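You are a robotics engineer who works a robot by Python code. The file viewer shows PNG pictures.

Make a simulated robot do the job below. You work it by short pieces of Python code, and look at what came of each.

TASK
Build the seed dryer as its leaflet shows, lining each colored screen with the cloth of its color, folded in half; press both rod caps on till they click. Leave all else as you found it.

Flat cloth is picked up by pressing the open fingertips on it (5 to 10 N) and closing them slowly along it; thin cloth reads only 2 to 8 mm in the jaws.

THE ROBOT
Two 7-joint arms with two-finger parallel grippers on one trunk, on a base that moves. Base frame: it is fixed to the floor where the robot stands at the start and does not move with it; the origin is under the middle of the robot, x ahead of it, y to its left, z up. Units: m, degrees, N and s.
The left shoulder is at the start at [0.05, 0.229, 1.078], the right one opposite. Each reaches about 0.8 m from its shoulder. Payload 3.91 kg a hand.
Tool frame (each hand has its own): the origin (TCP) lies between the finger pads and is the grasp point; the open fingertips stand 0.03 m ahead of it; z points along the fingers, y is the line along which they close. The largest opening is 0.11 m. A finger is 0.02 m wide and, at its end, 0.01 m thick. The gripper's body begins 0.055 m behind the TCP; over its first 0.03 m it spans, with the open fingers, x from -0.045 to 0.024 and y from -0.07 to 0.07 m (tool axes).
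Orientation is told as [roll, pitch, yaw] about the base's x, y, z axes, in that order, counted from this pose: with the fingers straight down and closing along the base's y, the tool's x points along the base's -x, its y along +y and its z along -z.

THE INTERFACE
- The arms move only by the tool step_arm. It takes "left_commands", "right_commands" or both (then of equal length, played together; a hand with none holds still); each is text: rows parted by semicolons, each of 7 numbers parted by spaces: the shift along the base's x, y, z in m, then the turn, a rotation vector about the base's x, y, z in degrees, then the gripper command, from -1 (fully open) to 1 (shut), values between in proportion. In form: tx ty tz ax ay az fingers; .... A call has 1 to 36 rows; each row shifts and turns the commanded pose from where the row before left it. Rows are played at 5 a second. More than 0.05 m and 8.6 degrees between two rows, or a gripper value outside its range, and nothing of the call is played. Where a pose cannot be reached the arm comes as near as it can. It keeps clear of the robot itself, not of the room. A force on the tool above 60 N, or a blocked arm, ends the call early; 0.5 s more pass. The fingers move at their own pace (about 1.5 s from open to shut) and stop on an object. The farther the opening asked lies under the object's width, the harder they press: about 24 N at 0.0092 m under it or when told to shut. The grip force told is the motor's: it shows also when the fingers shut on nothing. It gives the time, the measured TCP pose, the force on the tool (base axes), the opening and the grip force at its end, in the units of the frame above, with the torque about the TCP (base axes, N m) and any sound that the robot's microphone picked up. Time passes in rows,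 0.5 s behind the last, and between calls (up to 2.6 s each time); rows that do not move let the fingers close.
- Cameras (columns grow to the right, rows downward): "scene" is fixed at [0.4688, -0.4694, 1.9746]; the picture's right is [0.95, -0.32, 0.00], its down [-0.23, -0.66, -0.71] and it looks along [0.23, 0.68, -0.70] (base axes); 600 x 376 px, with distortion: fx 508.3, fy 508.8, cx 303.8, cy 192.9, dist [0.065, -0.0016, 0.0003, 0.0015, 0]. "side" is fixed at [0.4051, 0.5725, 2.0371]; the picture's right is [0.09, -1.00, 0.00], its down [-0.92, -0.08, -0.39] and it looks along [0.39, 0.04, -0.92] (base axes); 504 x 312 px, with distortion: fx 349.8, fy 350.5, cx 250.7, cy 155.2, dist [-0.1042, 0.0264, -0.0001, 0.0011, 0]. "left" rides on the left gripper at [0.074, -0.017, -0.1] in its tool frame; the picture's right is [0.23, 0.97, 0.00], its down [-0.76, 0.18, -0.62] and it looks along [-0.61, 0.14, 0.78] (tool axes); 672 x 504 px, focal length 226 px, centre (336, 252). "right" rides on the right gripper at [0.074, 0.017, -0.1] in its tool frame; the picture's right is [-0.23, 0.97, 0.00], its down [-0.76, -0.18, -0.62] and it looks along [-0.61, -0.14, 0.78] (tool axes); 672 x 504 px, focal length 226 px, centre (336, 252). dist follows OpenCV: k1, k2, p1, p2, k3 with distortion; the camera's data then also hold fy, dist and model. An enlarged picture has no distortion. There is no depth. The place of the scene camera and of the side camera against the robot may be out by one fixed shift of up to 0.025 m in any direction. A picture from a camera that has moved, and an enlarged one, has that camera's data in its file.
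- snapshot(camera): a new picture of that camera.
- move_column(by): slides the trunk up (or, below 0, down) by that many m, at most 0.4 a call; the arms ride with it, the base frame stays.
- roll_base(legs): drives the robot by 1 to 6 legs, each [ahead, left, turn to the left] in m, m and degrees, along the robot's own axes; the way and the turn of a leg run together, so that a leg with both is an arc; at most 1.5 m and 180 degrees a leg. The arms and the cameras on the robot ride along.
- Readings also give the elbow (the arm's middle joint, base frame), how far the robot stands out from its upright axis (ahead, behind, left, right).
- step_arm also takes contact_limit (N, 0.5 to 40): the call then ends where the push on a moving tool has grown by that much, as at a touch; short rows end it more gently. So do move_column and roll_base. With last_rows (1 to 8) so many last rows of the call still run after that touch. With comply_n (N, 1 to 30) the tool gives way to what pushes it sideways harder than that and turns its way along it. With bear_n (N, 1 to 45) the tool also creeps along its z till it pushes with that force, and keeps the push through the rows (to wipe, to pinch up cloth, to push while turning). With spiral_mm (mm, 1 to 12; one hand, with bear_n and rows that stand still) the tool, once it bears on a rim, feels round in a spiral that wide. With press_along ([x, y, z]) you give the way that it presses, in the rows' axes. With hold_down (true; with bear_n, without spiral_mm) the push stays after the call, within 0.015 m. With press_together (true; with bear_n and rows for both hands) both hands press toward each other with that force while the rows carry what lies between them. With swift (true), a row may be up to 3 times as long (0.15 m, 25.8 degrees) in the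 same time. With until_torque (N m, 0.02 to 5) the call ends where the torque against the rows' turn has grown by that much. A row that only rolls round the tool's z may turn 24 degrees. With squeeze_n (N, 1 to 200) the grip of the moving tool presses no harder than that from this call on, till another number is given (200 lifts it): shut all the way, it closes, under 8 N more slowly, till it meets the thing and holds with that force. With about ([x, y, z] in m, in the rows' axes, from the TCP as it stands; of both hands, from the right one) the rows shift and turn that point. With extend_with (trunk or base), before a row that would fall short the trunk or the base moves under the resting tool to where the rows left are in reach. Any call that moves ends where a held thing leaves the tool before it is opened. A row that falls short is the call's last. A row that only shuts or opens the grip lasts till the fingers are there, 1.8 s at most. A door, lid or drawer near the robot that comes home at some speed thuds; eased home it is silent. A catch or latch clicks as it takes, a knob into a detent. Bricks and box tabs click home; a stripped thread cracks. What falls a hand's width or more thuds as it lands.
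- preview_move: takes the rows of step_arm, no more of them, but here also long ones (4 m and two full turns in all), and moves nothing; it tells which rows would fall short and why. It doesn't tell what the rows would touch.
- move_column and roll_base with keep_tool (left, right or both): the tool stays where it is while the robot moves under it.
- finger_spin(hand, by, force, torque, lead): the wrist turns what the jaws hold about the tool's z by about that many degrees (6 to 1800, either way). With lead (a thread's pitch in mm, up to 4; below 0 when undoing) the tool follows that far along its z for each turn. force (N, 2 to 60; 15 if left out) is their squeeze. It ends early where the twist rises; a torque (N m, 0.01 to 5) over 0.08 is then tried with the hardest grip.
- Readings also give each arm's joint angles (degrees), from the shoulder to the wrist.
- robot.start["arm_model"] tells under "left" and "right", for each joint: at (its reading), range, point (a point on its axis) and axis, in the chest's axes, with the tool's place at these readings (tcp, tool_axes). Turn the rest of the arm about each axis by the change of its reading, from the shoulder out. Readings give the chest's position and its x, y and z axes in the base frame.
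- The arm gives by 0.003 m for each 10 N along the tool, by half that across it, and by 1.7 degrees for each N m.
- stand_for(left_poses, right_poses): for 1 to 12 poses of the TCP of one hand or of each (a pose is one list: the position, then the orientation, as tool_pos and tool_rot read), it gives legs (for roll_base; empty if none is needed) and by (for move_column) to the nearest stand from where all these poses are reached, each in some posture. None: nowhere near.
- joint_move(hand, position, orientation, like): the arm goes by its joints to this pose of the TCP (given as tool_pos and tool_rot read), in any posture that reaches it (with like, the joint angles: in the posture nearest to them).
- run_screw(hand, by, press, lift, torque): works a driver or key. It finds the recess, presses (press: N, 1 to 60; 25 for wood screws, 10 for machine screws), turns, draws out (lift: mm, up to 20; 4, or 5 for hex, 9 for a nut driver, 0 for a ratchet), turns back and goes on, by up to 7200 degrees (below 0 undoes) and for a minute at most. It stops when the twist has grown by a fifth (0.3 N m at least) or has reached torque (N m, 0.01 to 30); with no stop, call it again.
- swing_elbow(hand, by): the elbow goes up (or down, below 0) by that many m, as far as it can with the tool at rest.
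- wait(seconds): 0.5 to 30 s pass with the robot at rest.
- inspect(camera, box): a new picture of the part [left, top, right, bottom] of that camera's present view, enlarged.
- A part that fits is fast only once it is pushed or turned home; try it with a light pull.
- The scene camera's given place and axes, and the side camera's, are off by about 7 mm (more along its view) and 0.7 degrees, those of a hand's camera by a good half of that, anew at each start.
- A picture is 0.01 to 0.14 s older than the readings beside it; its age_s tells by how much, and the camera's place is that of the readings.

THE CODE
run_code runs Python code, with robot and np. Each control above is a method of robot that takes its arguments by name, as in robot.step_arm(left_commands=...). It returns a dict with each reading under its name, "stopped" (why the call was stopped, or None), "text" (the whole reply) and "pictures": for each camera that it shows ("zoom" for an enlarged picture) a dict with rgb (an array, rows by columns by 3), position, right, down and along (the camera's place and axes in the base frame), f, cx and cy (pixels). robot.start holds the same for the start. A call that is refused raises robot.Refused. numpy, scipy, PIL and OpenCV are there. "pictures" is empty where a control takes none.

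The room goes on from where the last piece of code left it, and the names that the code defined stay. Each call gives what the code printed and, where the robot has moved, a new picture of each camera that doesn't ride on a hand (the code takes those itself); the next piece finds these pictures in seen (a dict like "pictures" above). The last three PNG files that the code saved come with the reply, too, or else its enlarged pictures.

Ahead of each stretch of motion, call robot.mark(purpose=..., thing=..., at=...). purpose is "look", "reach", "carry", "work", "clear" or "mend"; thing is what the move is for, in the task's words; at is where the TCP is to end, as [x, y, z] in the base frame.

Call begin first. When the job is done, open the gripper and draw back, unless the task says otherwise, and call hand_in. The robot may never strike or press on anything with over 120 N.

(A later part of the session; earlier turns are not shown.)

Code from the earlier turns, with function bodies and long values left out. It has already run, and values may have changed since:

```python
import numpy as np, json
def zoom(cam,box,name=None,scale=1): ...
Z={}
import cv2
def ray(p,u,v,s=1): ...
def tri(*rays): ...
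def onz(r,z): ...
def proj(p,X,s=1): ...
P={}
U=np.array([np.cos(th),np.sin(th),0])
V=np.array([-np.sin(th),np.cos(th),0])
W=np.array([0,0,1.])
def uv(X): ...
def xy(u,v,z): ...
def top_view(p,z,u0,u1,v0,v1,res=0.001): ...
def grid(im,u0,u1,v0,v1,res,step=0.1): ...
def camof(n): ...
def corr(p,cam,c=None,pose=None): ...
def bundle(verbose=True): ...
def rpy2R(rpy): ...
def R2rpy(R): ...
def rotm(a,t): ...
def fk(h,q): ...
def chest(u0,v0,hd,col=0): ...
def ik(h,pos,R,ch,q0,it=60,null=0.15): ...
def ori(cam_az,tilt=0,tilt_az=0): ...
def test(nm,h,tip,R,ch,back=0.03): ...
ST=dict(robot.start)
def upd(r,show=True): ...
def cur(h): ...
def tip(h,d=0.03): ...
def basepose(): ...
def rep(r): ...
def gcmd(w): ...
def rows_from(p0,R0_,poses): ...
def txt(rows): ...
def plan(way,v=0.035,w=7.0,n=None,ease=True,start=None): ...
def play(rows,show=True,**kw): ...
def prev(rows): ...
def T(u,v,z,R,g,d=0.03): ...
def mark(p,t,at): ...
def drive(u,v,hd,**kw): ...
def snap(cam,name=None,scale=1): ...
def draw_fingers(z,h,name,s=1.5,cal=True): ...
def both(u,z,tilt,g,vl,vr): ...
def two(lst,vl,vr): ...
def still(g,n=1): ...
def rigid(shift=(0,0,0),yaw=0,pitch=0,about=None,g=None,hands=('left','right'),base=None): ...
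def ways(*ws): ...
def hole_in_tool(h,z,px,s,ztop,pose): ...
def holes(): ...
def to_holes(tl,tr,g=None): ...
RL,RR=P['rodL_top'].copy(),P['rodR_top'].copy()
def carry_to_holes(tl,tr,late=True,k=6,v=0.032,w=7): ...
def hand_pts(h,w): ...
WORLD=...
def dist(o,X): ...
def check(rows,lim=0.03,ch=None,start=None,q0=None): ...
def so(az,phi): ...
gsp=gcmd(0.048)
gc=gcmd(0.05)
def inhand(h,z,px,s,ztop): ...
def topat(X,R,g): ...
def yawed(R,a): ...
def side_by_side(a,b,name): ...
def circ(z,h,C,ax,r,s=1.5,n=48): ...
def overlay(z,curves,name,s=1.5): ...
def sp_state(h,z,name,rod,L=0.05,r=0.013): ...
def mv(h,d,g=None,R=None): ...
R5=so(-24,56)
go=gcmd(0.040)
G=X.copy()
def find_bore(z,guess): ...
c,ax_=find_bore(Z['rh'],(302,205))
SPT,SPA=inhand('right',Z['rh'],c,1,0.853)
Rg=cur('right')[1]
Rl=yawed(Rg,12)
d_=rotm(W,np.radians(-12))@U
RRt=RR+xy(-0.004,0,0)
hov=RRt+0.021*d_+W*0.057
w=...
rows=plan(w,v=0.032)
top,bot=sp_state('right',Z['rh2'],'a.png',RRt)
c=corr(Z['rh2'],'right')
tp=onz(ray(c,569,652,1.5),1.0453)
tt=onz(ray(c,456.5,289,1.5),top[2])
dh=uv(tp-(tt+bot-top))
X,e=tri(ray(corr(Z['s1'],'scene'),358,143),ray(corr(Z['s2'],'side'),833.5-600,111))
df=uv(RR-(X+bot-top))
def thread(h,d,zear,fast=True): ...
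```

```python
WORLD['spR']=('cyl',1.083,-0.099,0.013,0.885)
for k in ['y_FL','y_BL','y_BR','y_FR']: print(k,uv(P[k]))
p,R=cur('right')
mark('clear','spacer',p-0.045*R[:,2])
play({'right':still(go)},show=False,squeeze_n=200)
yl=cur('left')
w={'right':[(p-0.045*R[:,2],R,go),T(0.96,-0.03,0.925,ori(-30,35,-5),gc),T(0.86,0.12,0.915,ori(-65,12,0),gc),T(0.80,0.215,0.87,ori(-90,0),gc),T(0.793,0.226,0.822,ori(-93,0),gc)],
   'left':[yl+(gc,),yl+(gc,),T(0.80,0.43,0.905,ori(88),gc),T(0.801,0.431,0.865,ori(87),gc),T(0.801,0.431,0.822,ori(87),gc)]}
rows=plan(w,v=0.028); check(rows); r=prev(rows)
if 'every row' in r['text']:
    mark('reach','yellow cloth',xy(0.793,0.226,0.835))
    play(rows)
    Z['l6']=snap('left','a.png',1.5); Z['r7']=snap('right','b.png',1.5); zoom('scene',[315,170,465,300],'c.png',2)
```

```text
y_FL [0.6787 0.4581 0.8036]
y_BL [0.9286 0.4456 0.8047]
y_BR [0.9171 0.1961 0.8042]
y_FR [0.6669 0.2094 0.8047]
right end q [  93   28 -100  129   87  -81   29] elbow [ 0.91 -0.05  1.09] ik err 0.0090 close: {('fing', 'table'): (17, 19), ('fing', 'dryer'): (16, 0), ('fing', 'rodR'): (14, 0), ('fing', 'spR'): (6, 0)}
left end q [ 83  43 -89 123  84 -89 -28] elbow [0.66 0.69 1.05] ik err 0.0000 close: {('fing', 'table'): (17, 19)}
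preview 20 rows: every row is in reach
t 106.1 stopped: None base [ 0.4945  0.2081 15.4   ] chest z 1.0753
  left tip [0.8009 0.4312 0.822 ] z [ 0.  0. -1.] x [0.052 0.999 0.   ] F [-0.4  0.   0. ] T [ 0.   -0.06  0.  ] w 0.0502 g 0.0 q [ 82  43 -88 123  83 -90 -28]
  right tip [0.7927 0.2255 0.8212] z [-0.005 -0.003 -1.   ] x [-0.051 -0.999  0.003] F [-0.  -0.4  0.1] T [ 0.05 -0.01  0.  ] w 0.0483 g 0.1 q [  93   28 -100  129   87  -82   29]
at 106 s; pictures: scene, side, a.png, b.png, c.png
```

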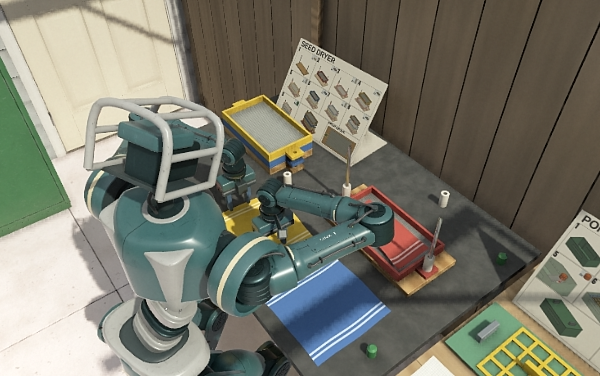

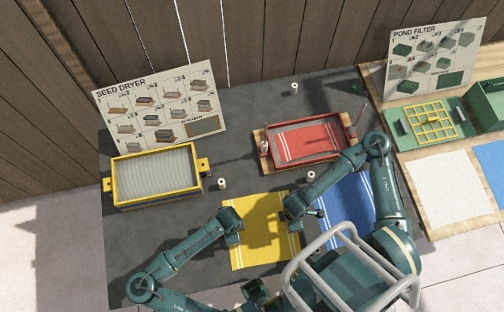

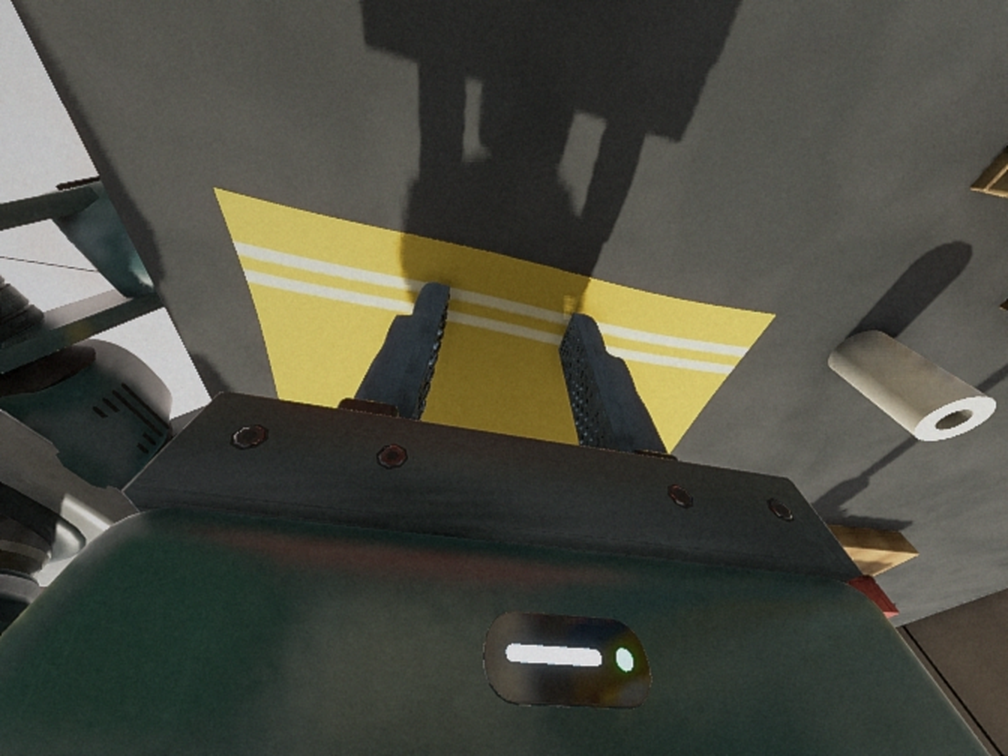

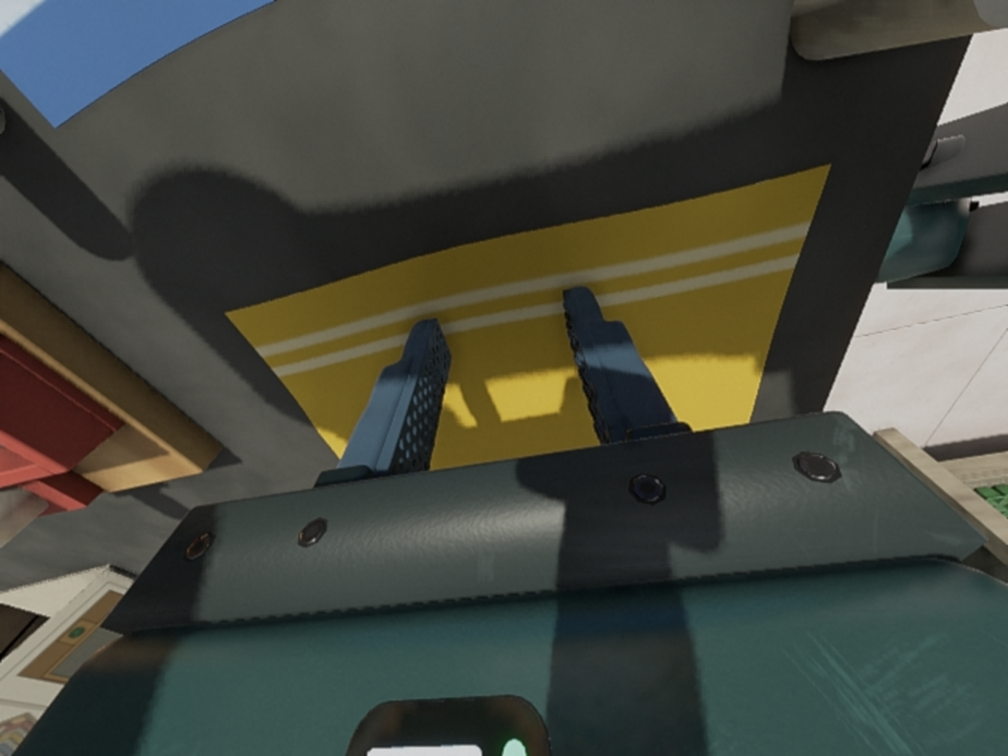

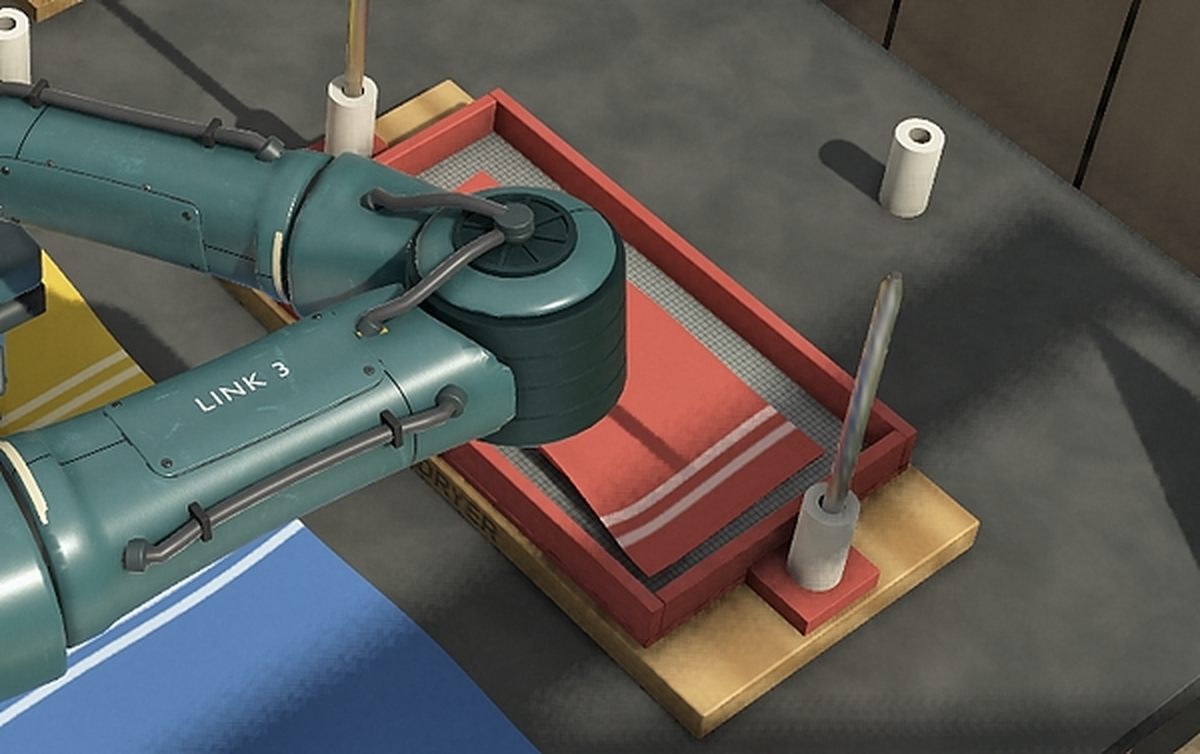

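```python
def midline(h,n,a,b,m):
    c=corr(Z[n],h); A,B,M=[onz(ray(c,*x,1.5),0.805) for x in (a,b,m)]; d=(B-A)/np.linalg.norm(B-A); mid=(A+B)/2; mid=M+d*((mid-M)@d)
    print(h,uv(A),uv(B),'mid',uv(mid),'len',np.linalg.norm(B-A)); return mid,A,B
ml,Al,Bl=midline('left','l6',(214,188),(776,315),(500,254)); mr,Ar,Br=midline('right','r7',(831,165),(225,313),(500,237))
def pinch(ml,mr,thing,inset=0.021):
    d=(ml-mr)/np.linalg.norm(ml-mr); az=np.degrees(np.arctan2(d@V,d@U)); a,b=uv(ml-inset*d),uv(mr+inset*d); print(a,b,az)
    rows=plan({'left':[T(a[0],a[1],0.812,ori(az),gc)],'right':[T(b[0],b[1],0.812,ori(az-180),gc)]},n=2)
    rows={h:np.vstack([rows[h],still(gc,4)]) for h in rows}
    r=play(rows,bear_n=7)
    if r['stopped'] or min(ST['left_contact_force'][2],ST['right_contact_force'][2])<4: print('no touch'); return
    mark('work',thing,cur('left')[0])
    rr=np.array([np.r_[np.zeros(6),gcmd(w)] for w in [0.043,0.037,0.031,0.025,0.019,0.013,0.007,0,0]])
    play({'left':rr,'right':rr},bear_n=7)
    side_by_side(zoom('left',[130,110,540,300]),zoom('right',[140,110,550,300]),'a.png')
    side_by_side(zoom('left',[290,165,400,245]),zoom('right',[275,160,385,240]),'b.png')
pinch(ml,mr,'yellow cloth')
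```

```text
left [0.6794 0.4588 0.805 ] [0.9304 0.446  0.805 ] mid [0.8049 0.4518 0.805 ] len 0.2513126236224094
right [0.6655 0.2079 0.805 ] [0.918  0.1948 0.805 ] mid [0.7916 0.198  0.805 ] len 0.252901813145128
[0.8038 0.4308 0.805 ] [0.7927 0.2189 0.805 ] 87.0080393944597
t 107.5 stopped: None base [ 0.4945  0.2081 15.4   ] chest z 1.0757
  left tip [0.8038 0.4309 0.8018] z [ 0.004  0.002 -1.   ] x [0.051 0.999 0.002] F [-1.4  1.3  9.8] T [ 0.04 -0.    0.01] w 0.0502 g 0.1 q [ 80  42 -90 122  80 -88 -28]
  right tip [0.7927 0.219  0.8021] z [ 0.002  0.005 -1.   ] x [-0.058 -0.998 -0.005] F [ 1.2 -1.5  7.9] T [0.01 0.13 0.02] w 0.0483 g 0.2 q [  91   30 -103  130   82  -80   30]
t 111.1 stopped: None base [ 0.4945  0.2081 15.4   ] chest z 1.0753
  left tip [0.8046 0.4303 0.8021] z [ 0.004  0.002 -1.   ] x [0.051 0.999 0.002] F [ 1.2 -0.7  6.2] T [ 0.01 -0.08  0.  ] w 0.0023 g 24.4 q [ 80  42 -90 122  80 -88 -28]
  right tip [0.7917 0.219  0.802 ] z [-0.003  0.004 -1.   ] x [-0.054 -0.999 -0.003] F [-2.3 -0.6  5.8] T [-0.04  0.07 -0.02] w 0.0023 g 16.8 q [  91   29 -102  130   83  -80   29]
at 111 s; pictures: scene, side, a.png, b.png
```

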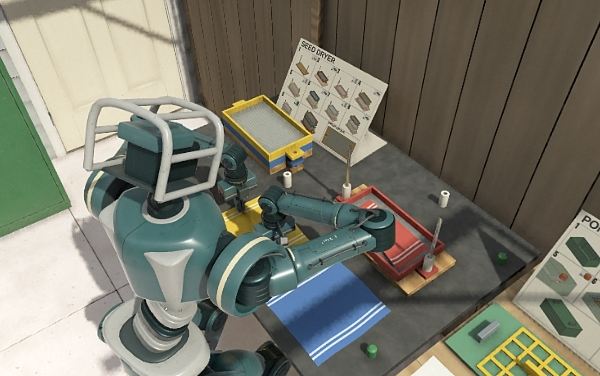

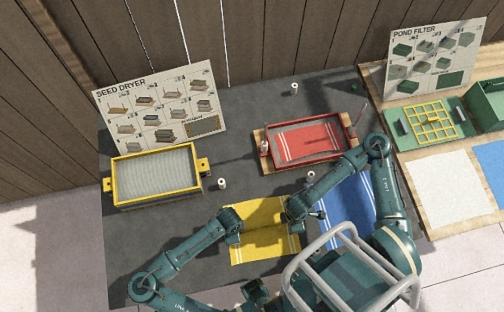

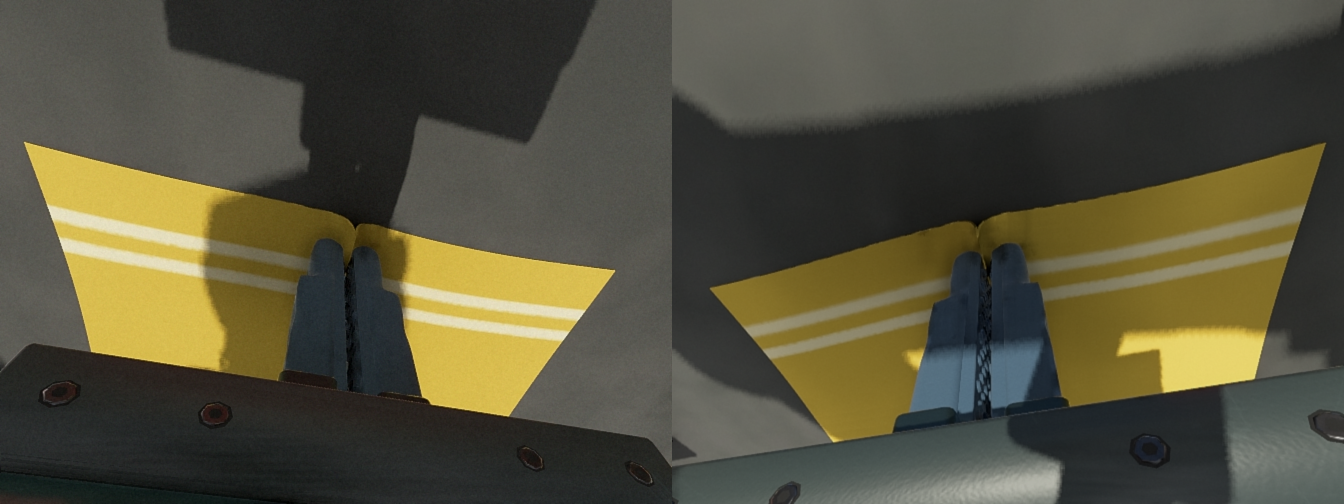

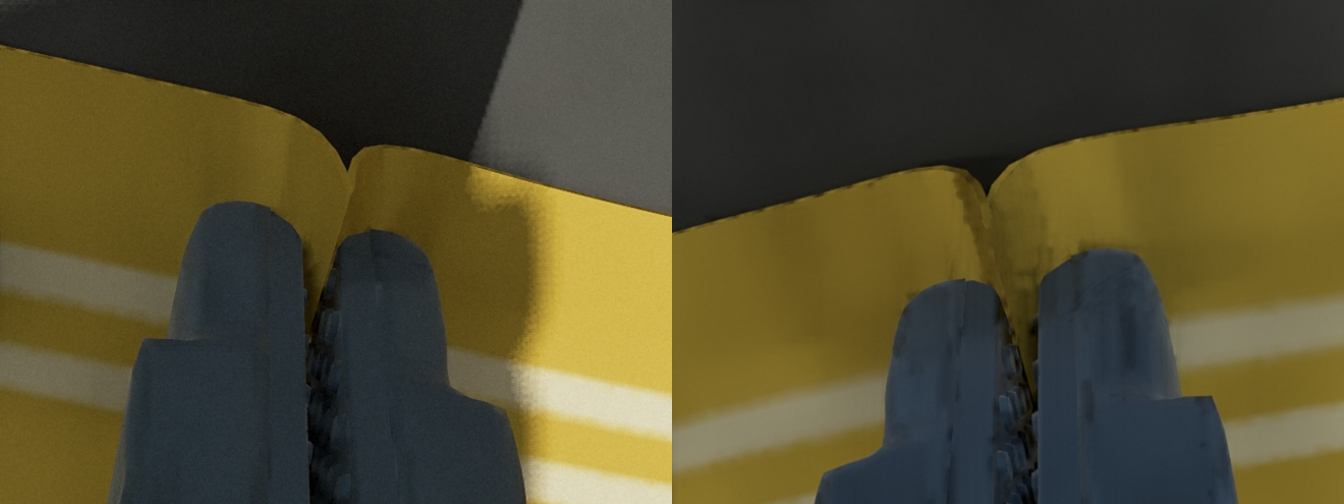

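```python
Z['sdY']=zoom('side',[100,135,215,207],'c.png',2); Z['scY']=zoom('scene',[215,90,325,165],'b.png',2)
mark('carry','yellow cloth',xy(1.0,0.767,0.915))
rows=plan(ways(rigid((0,0,0.10)),rigid((0.02,0.03,0.175),3,-8)),v=0.024); check(rows); prev(rows); play(rows)
drive(0.49,0.50,15.4)
side_by_side(snap('left'),snap('right'),'a.png')
```

```text
left end q [  98   46  -75  121   98 -101  -30] elbow [0.64 0.7  1.11] ik err 0.0000 close: {('fing', 'table'): (5, 0)}
right end q [110  25 -85 121 105 -94  22] elbow [ 0.89 -0.04  1.18] ik err 0.0000 close: {('fing', 'table'): (5, 0)}
preview 10 rows: every row is in reach
t 114.3 stopped: None base [ 0.4945  0.2081 15.4   ] chest z 1.0766
  left tip [0.822  0.4611 0.9742] z [ 0.139  0.007 -0.99 ] x [-0.003  1.     0.007] F [-0.4 -0.4  0.1] T [-0.05 -0.05 -0.01] w 0.0019 g 24.2 q [  98   46  -75  121   98 -101  -29]
  right tip [0.8226 0.2488 0.9743] z [ 0.143  0.01  -0.99 ] x [-0.   -1.   -0.01] F [-0.2  0.6 -0.4] T [ 0.   -0.02 -0.01] w 0.0023 g 16.8 q [110  25 -85 122 104 -94  23]
leg [0.0732 0.2826] 1.7763568394002505e-15
t 117.3 stopped: None base [ 0.485   0.5043 15.4   ] chest z 1.0763
  left tip [0.8172 0.7542 0.9741] z [ 0.139  0.007 -0.99 ] x [-0.002  1.     0.007] F [-0.2 -0.3 -0.2] T [-0.04 -0.02 -0.02] w 0.0019 g 24.3 q [  98   46  -75  121   98 -101  -29]
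  right tip [0.8171 0.5422 0.9743] z [ 0.144  0.01  -0.989] x [-0.003 -1.    -0.01 ] F [-0.1  0.4 -0.1] T [0.04 0.01 0.  ] w 0.0023 g 17.2 q [110  25 -85 122 104 -94  23]
at 118 s; pictures: scene, side, c.png, b.png, a.png
```

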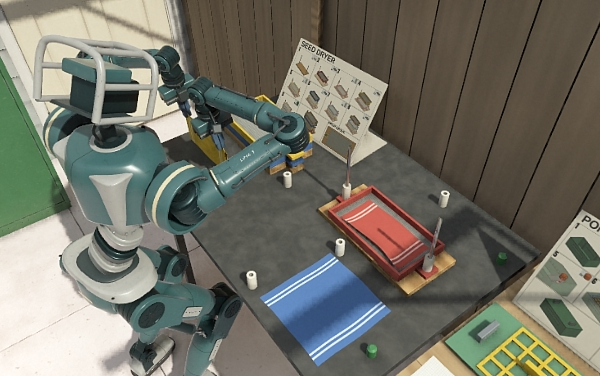

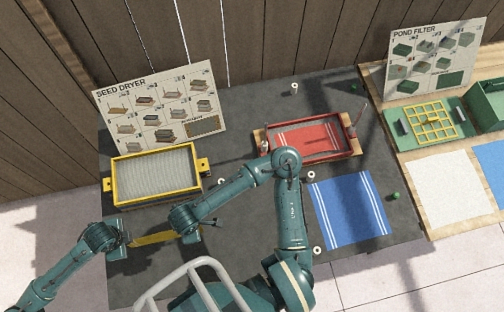

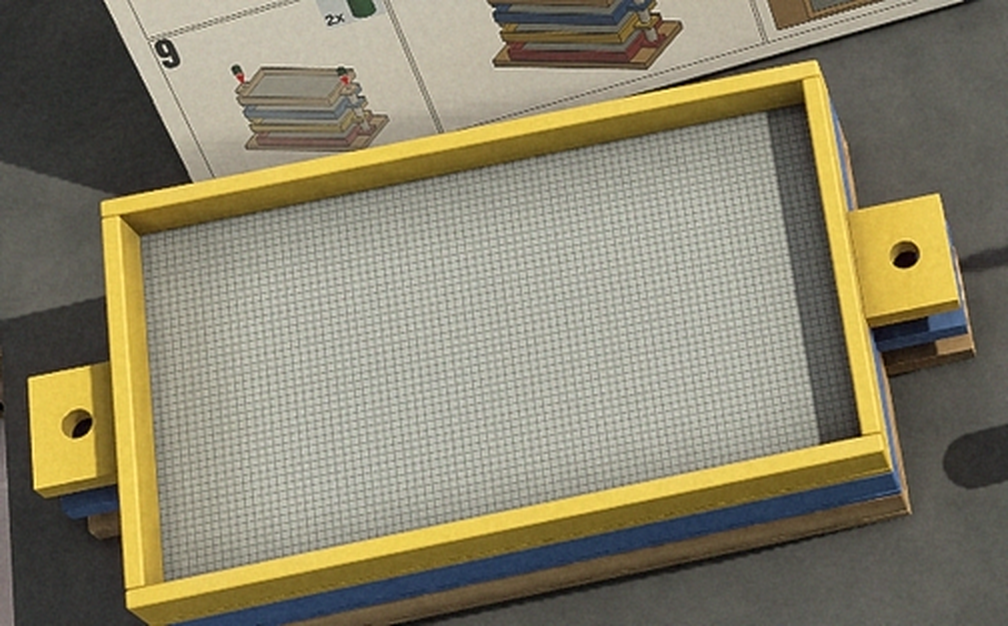

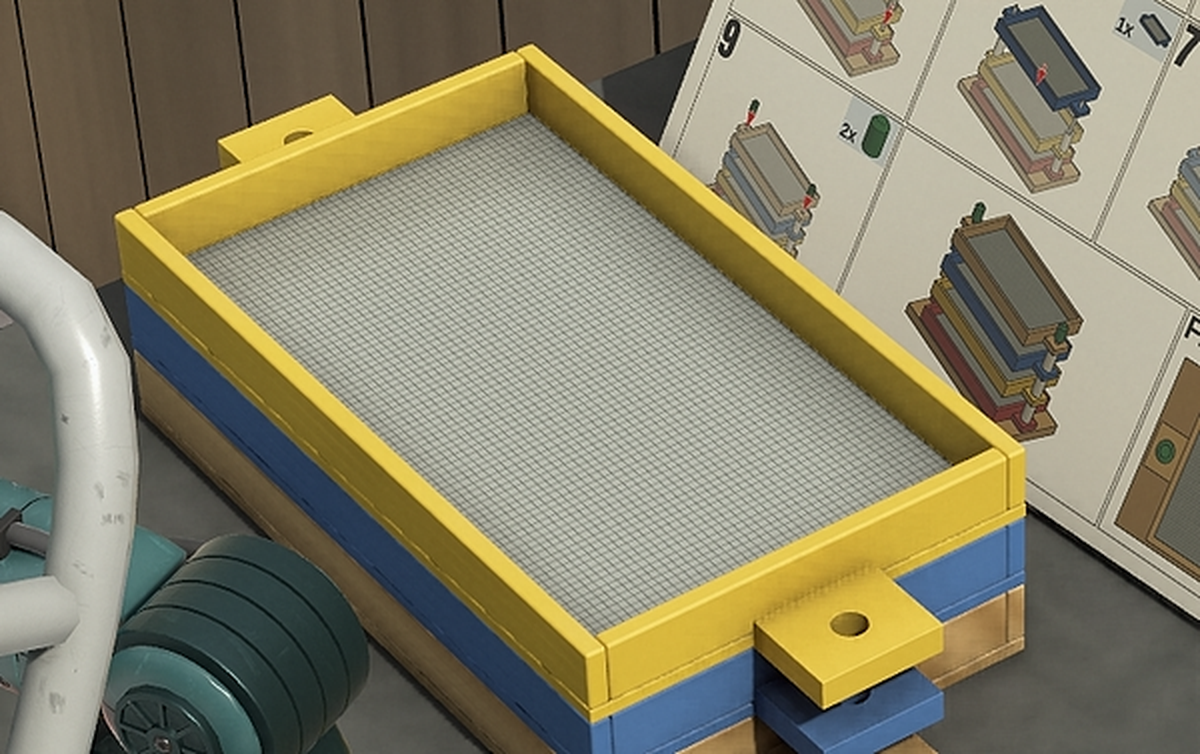

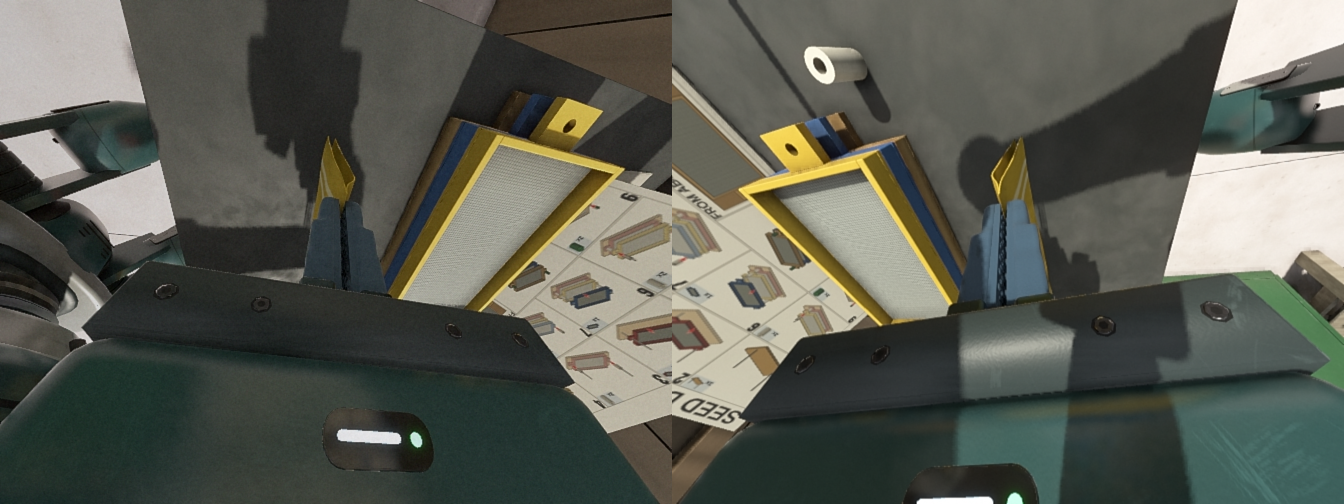

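```python
def fix2(sc,sd,a,b,s=2): 
    X,e=tri(ray(corr(Z[sc],'scene'),*a,s),ray(corr(Z[sd],'side'),*b,s)); return X,e[0]
for k,a,b in [('FL',(114,215),(126,592)),('BL',(530,42),(101,202)),('BR',(1026,447),(817,60)),('FR',(589,657),(885,448)),('holeR',(849,623),(905,254)),('holeL',(299,139),(77,423))]:
    X,e=fix2('scY','sdY',a,b); print(k,uv(X),round(e,4))
fl,fr=corr(snap('left'),'left'),corr(snap('right'),'right')
print('hand holes',uv(onz(ray(fl,569.5,126),0.8775)),uv(onz(ray(fr,793.5-672,149.5),0.8775)))
Z['scD']=zoom('scene',[322,178,442,285],'a.png',2); Z['sdD']=zoom('side',[255,105,365,175],'b.png',2)
```

```text
FL [0.9708 0.8134 0.8934] 0.0034
BL [1.1465 0.8117 0.8952] 0.0003
BR [1.1466 0.5067 0.8944] 0.0
FR [0.9671 0.5068 0.8934] 0.0002
holeR [1.0566 0.4857 0.8764] 0.0003
holeL [1.0568 0.8336 0.8773] 0.0006
hand holes [1.0567 0.8339 0.8775] [1.0521 0.4847 0.8775]
at 118 s; pictures: a.png, b.png
```

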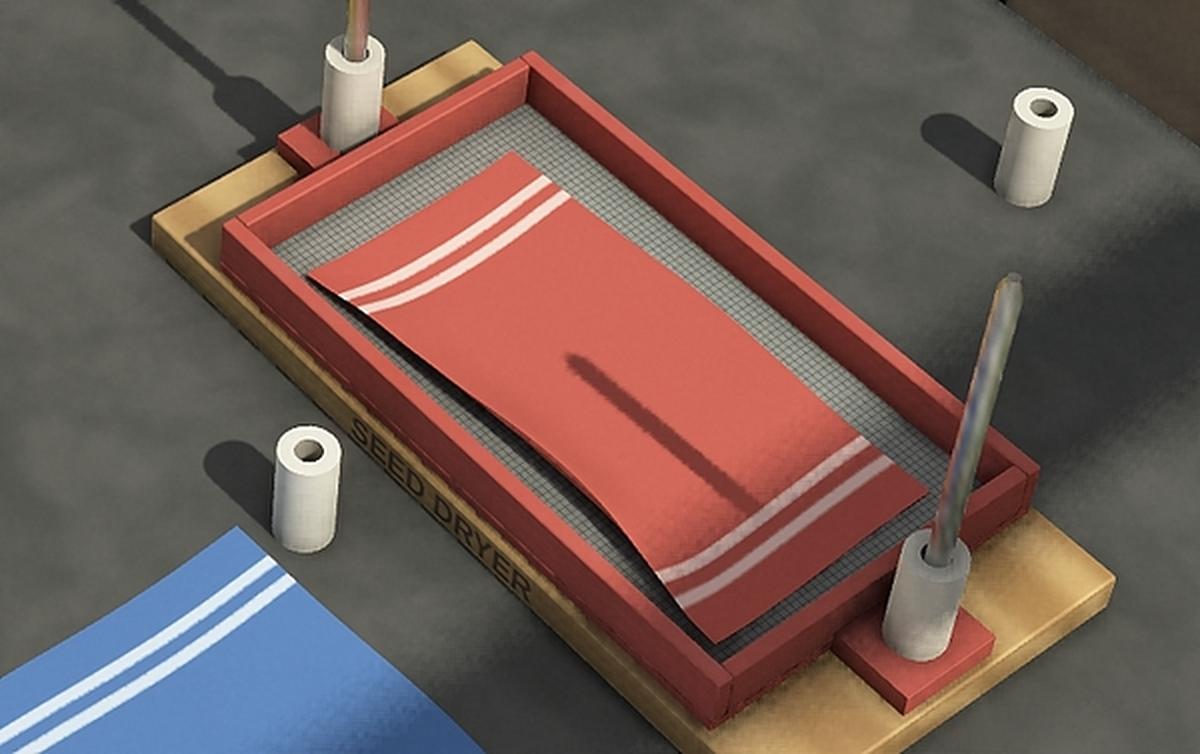

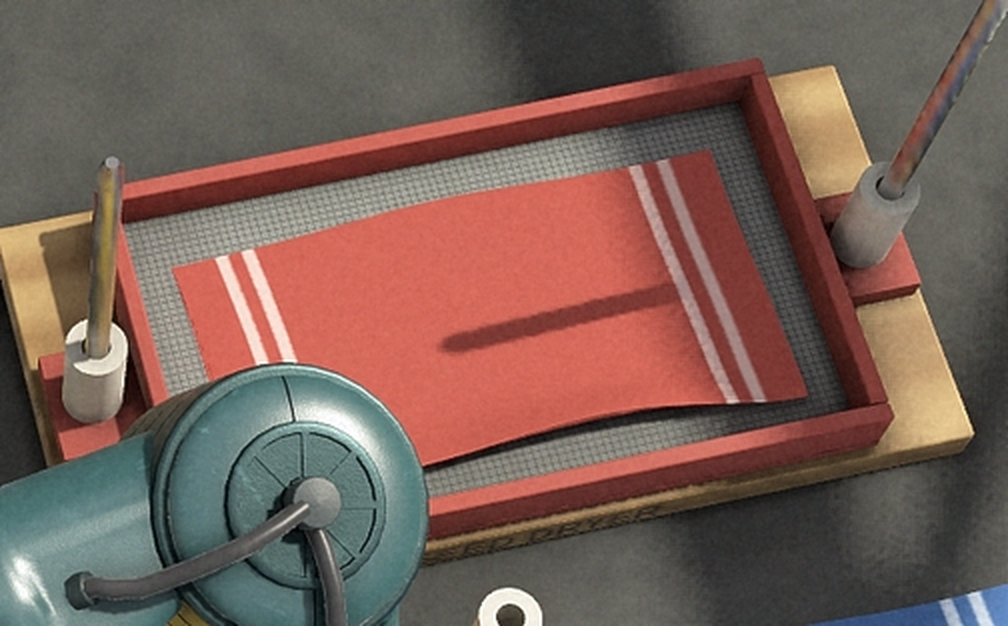

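```python
for k,a,b in [('corner',(716,644),(808,397)),('str1',(682,608),(761,401)),('str2',(660,578),(732,402)),('far',(928,493),(711,151)),('farL',(514,150),(173,268)),('wallFR',(716,683),(891,404)),('rodR',(1013,276),(1000,0))]:
    X,e=fix2('scD','sdD',a,b); print(k,uv(X),round(e,4))
edge_sc=np.array([(305,273),(345,300),(400,343),(450,382),(500,417),(550,457),(590,495),(630,538),(660,578)],float)
tt=np.linspace(0,len(edge_sc)-1,400); E=np.c_[np.interp(tt,range(len(edge_sc)),edge_sc[:,0]),np.interp(tt,range(len(edge_sc)),edge_sc[:,1])]
for b in [(430,464),(500,441),(560,424),(620,411),(680,404)]:
    best=min((fix2('scD','sdD',a,b) for a in E),key=lambda x:x[1]); print(b,uv(best[0]))
```

```text
corner [ 1.0182 -0.0531  0.8324] 0.0006
str1 [ 1.0202 -0.0323  0.8327] 0.0001
str2 [ 1.0208 -0.0183  0.8372] 0.0001
far [ 1.1427 -0.0499  0.8315] 0.0001
farL [1.1392 0.1995 0.8317] 0.0004
wallFR [ 0.9956 -0.0766  0.854 ] 0.0028
rodR [ 1.0822 -0.0974  1.0425] 0.0025
(430, 464) [1.0206 0.1169 0.8389]
(500, 441) [1.024  0.085  0.8398]
(560, 424) [1.0257 0.0579 0.8406]
(620, 411) [1.0263 0.0307 0.8394]
(680, 404) [1.0231 0.0053 0.8414]
at 118 s; pictures: none, as the robot has not moved
```

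```python
def lay_in(zm,vc,uc=1.0565):
    hd=np.linalg.norm(cur('left')[0]-cur('right')[0])/2; vl,vr=vc+hd,vc-hd; du=uc-1.0565
    rows=plan(two([(0.92+du,zm+0.148,22,1),(1.05+du,zm+0.15,35,1),(1.117+du,zm+0.128,35,1)],vl,vr),v=0.024); check(rows,0.02); r=prev(rows)
    if 'every row' not in r['text']: return None
    play({h:np.vstack([rows[h],still(1,2)]) for h in rows},show=False)
    side_by_side(zoom('left',[220,70,420,220]),zoom('right',[280,70,480,220]),'a.png')
    rows=plan(two([(1.116+du,zm+0.104,35,1),(1.104+du,zm+0.089,35,1),(1.08+du,zm+0.069,35,1),(1.05+du,zm+0.046,35,1),(1.024+du,zm+0.028,35,1),(1.014+du,zm+0.021,35,1)],vl,vr),v=0.013)
    play(rows)
    side_by_side(zoom('left',[240,110,440,260]),zoom('right',[230,110,430,260]),'b.png'); zoom('side',[100,135,215,207],'c.png',2)
    return vl,vr
vl,vr=lay_in(0.869,0.6605)
```

```text
left end q [ 95  21 -78  68  71 -74 -58] elbow [0.73 0.9  1.11] ik err 0.0000 close: {}
right end q [107  23 -97  82  72 -83 -14] elbow [0.89 0.27 1.16] ik err 0.0000 close: {}
preview 15 rows: every row is in reach
t 124.9 stopped: None base [ 0.4851  0.504  15.4   ] chest z 1.0757
  left tip [1.0136 0.7667 0.8901] z [ 0.572  0.002 -0.82 ] x [-0.002  1.     0.002] F [-0.3 -0.1 -0.1] T [-0.01 -0.02 -0.01] w 0.0019 g 23.9 q [ 84  38 -83 102  59 -71 -39]
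  right tip [1.0138 0.5546 0.8903] z [ 0.575 -0.002 -0.818] x [-0.003 -1.     0.   ] F [-0.3 -0.1 -0.3] T [ 0.03 -0.04  0.01] w 0.0023 g 17.1 q [ 100   25 -102  108   61  -85   11]
at 125 s; pictures: scene, side, a.png, b.png, c.png
```

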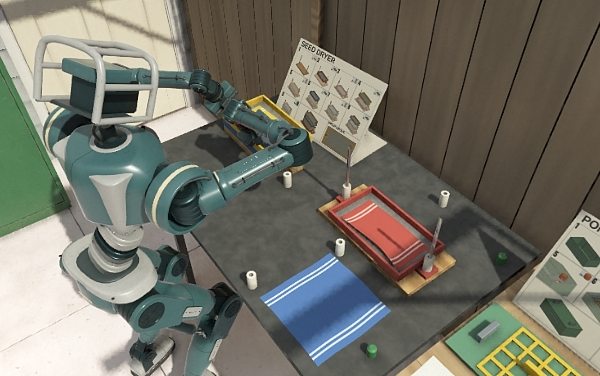

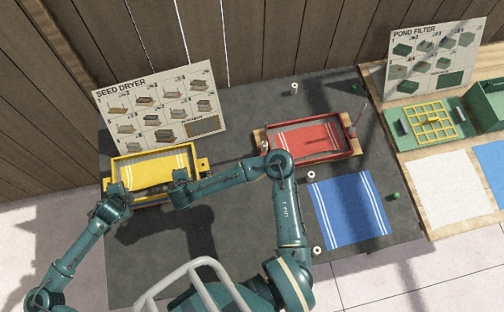

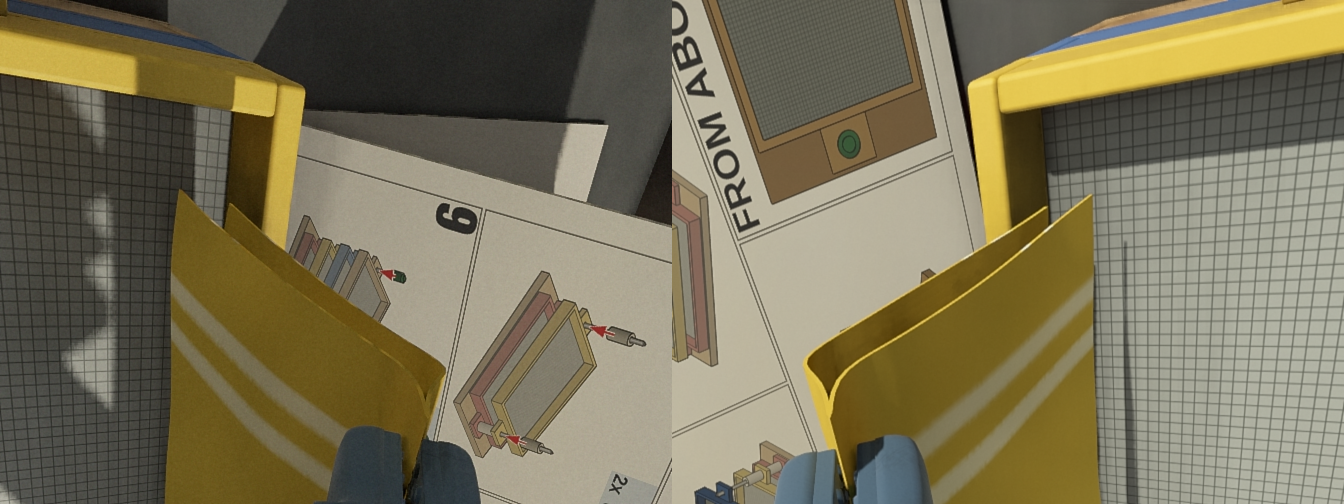

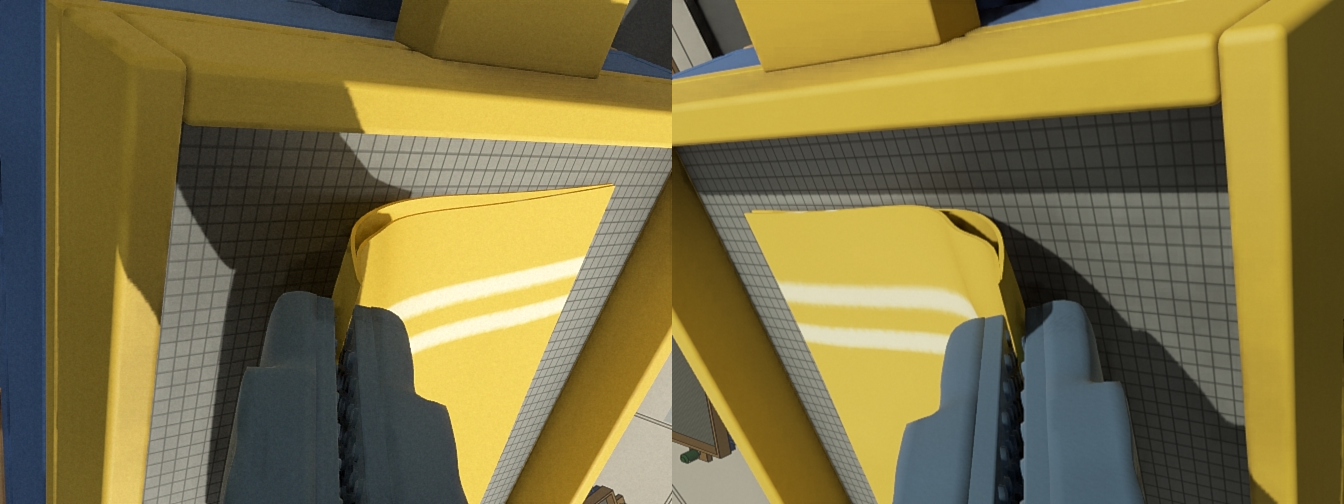

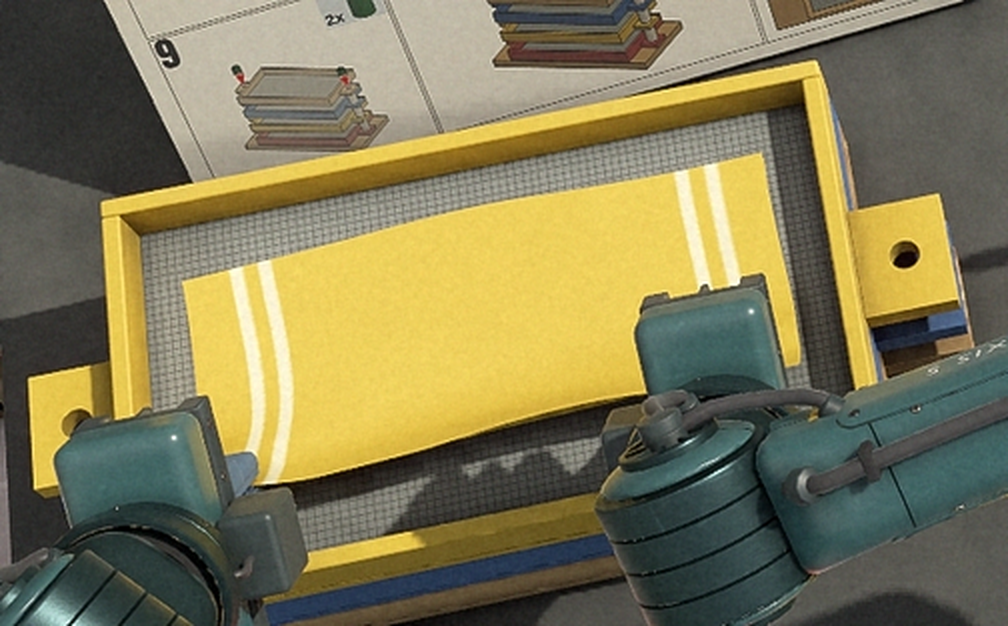

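```python
def release_to_screen(zm,vl,vr,wl,wr,thing,nxt):
    go=gcmd(0.014); gs=gcmd(0.018)
    mark('clear',thing,xy(0.96,vl,zm+0.10))
    play({'left':still(go),'right':still(go)},show=False)
    w=two([(0.996,zm+0.046,35,go),(0.977,zm+0.072,35,gs)],vl,vr)
    w['left']+= [T(0.986,wl-0.01,zm+0.072,ori(30,35),gs),T(0.999,wl,zm+0.042,ori(0,35),gs)]
    w['right']+=[T(0.985,wr+0.01,zm+0.072,ori(-30,35),gs),T(0.997,wr,zm+0.042,ori(0,35),gs)]
    rows=plan(w,v=0.016,w=7.5); r=prev(rows)
    if 'every row' not in r['text']: return
    mark('reach',nxt,xy(0.994,wl,zm+0.035))
    play(rows)
    Z['lf2']=zoom('left',[270,90,400,260]); Z['rf2']=zoom('right',[270,90,400,260]); side_by_side(Z['lf2'],Z['rf2'],'a.png')
    side_by_side(snap('left'),snap('right'),'b.png'); zoom('side',[100,135,215,207],'c.png',2)
release_to_screen(0.869,vl,vr,0.8085,0.5105,'yellow cloth','yellow screen')
```

```text
preview 18 rows: every row is in reach
t 130.1 stopped: None base [ 0.485  0.504 15.4  ] chest z 1.0765
  left tip [0.9991 0.8085 0.9108] z [ 0.576  0.001 -0.817] x [0.817 0.001 0.576] F [-0.4  0.   0. ] T [-0.02 -0.05 -0.01] w 0.0171 g 0.1 q [  94   46  -92  104   67  -65 -131]
  right tip [0.9973 0.5101 0.9114] z [ 0.572 -0.004 -0.82 ] x [ 0.82  -0.003  0.572] F [ 0.1  0.2 -0.2] T [-0.03 -0.01 -0.03] w 0.0171 g 0.0 q [ 112   31 -112  117   68  -80  -76]
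at 130 s; pictures: scene, side, a.png, b.png, c.png
```

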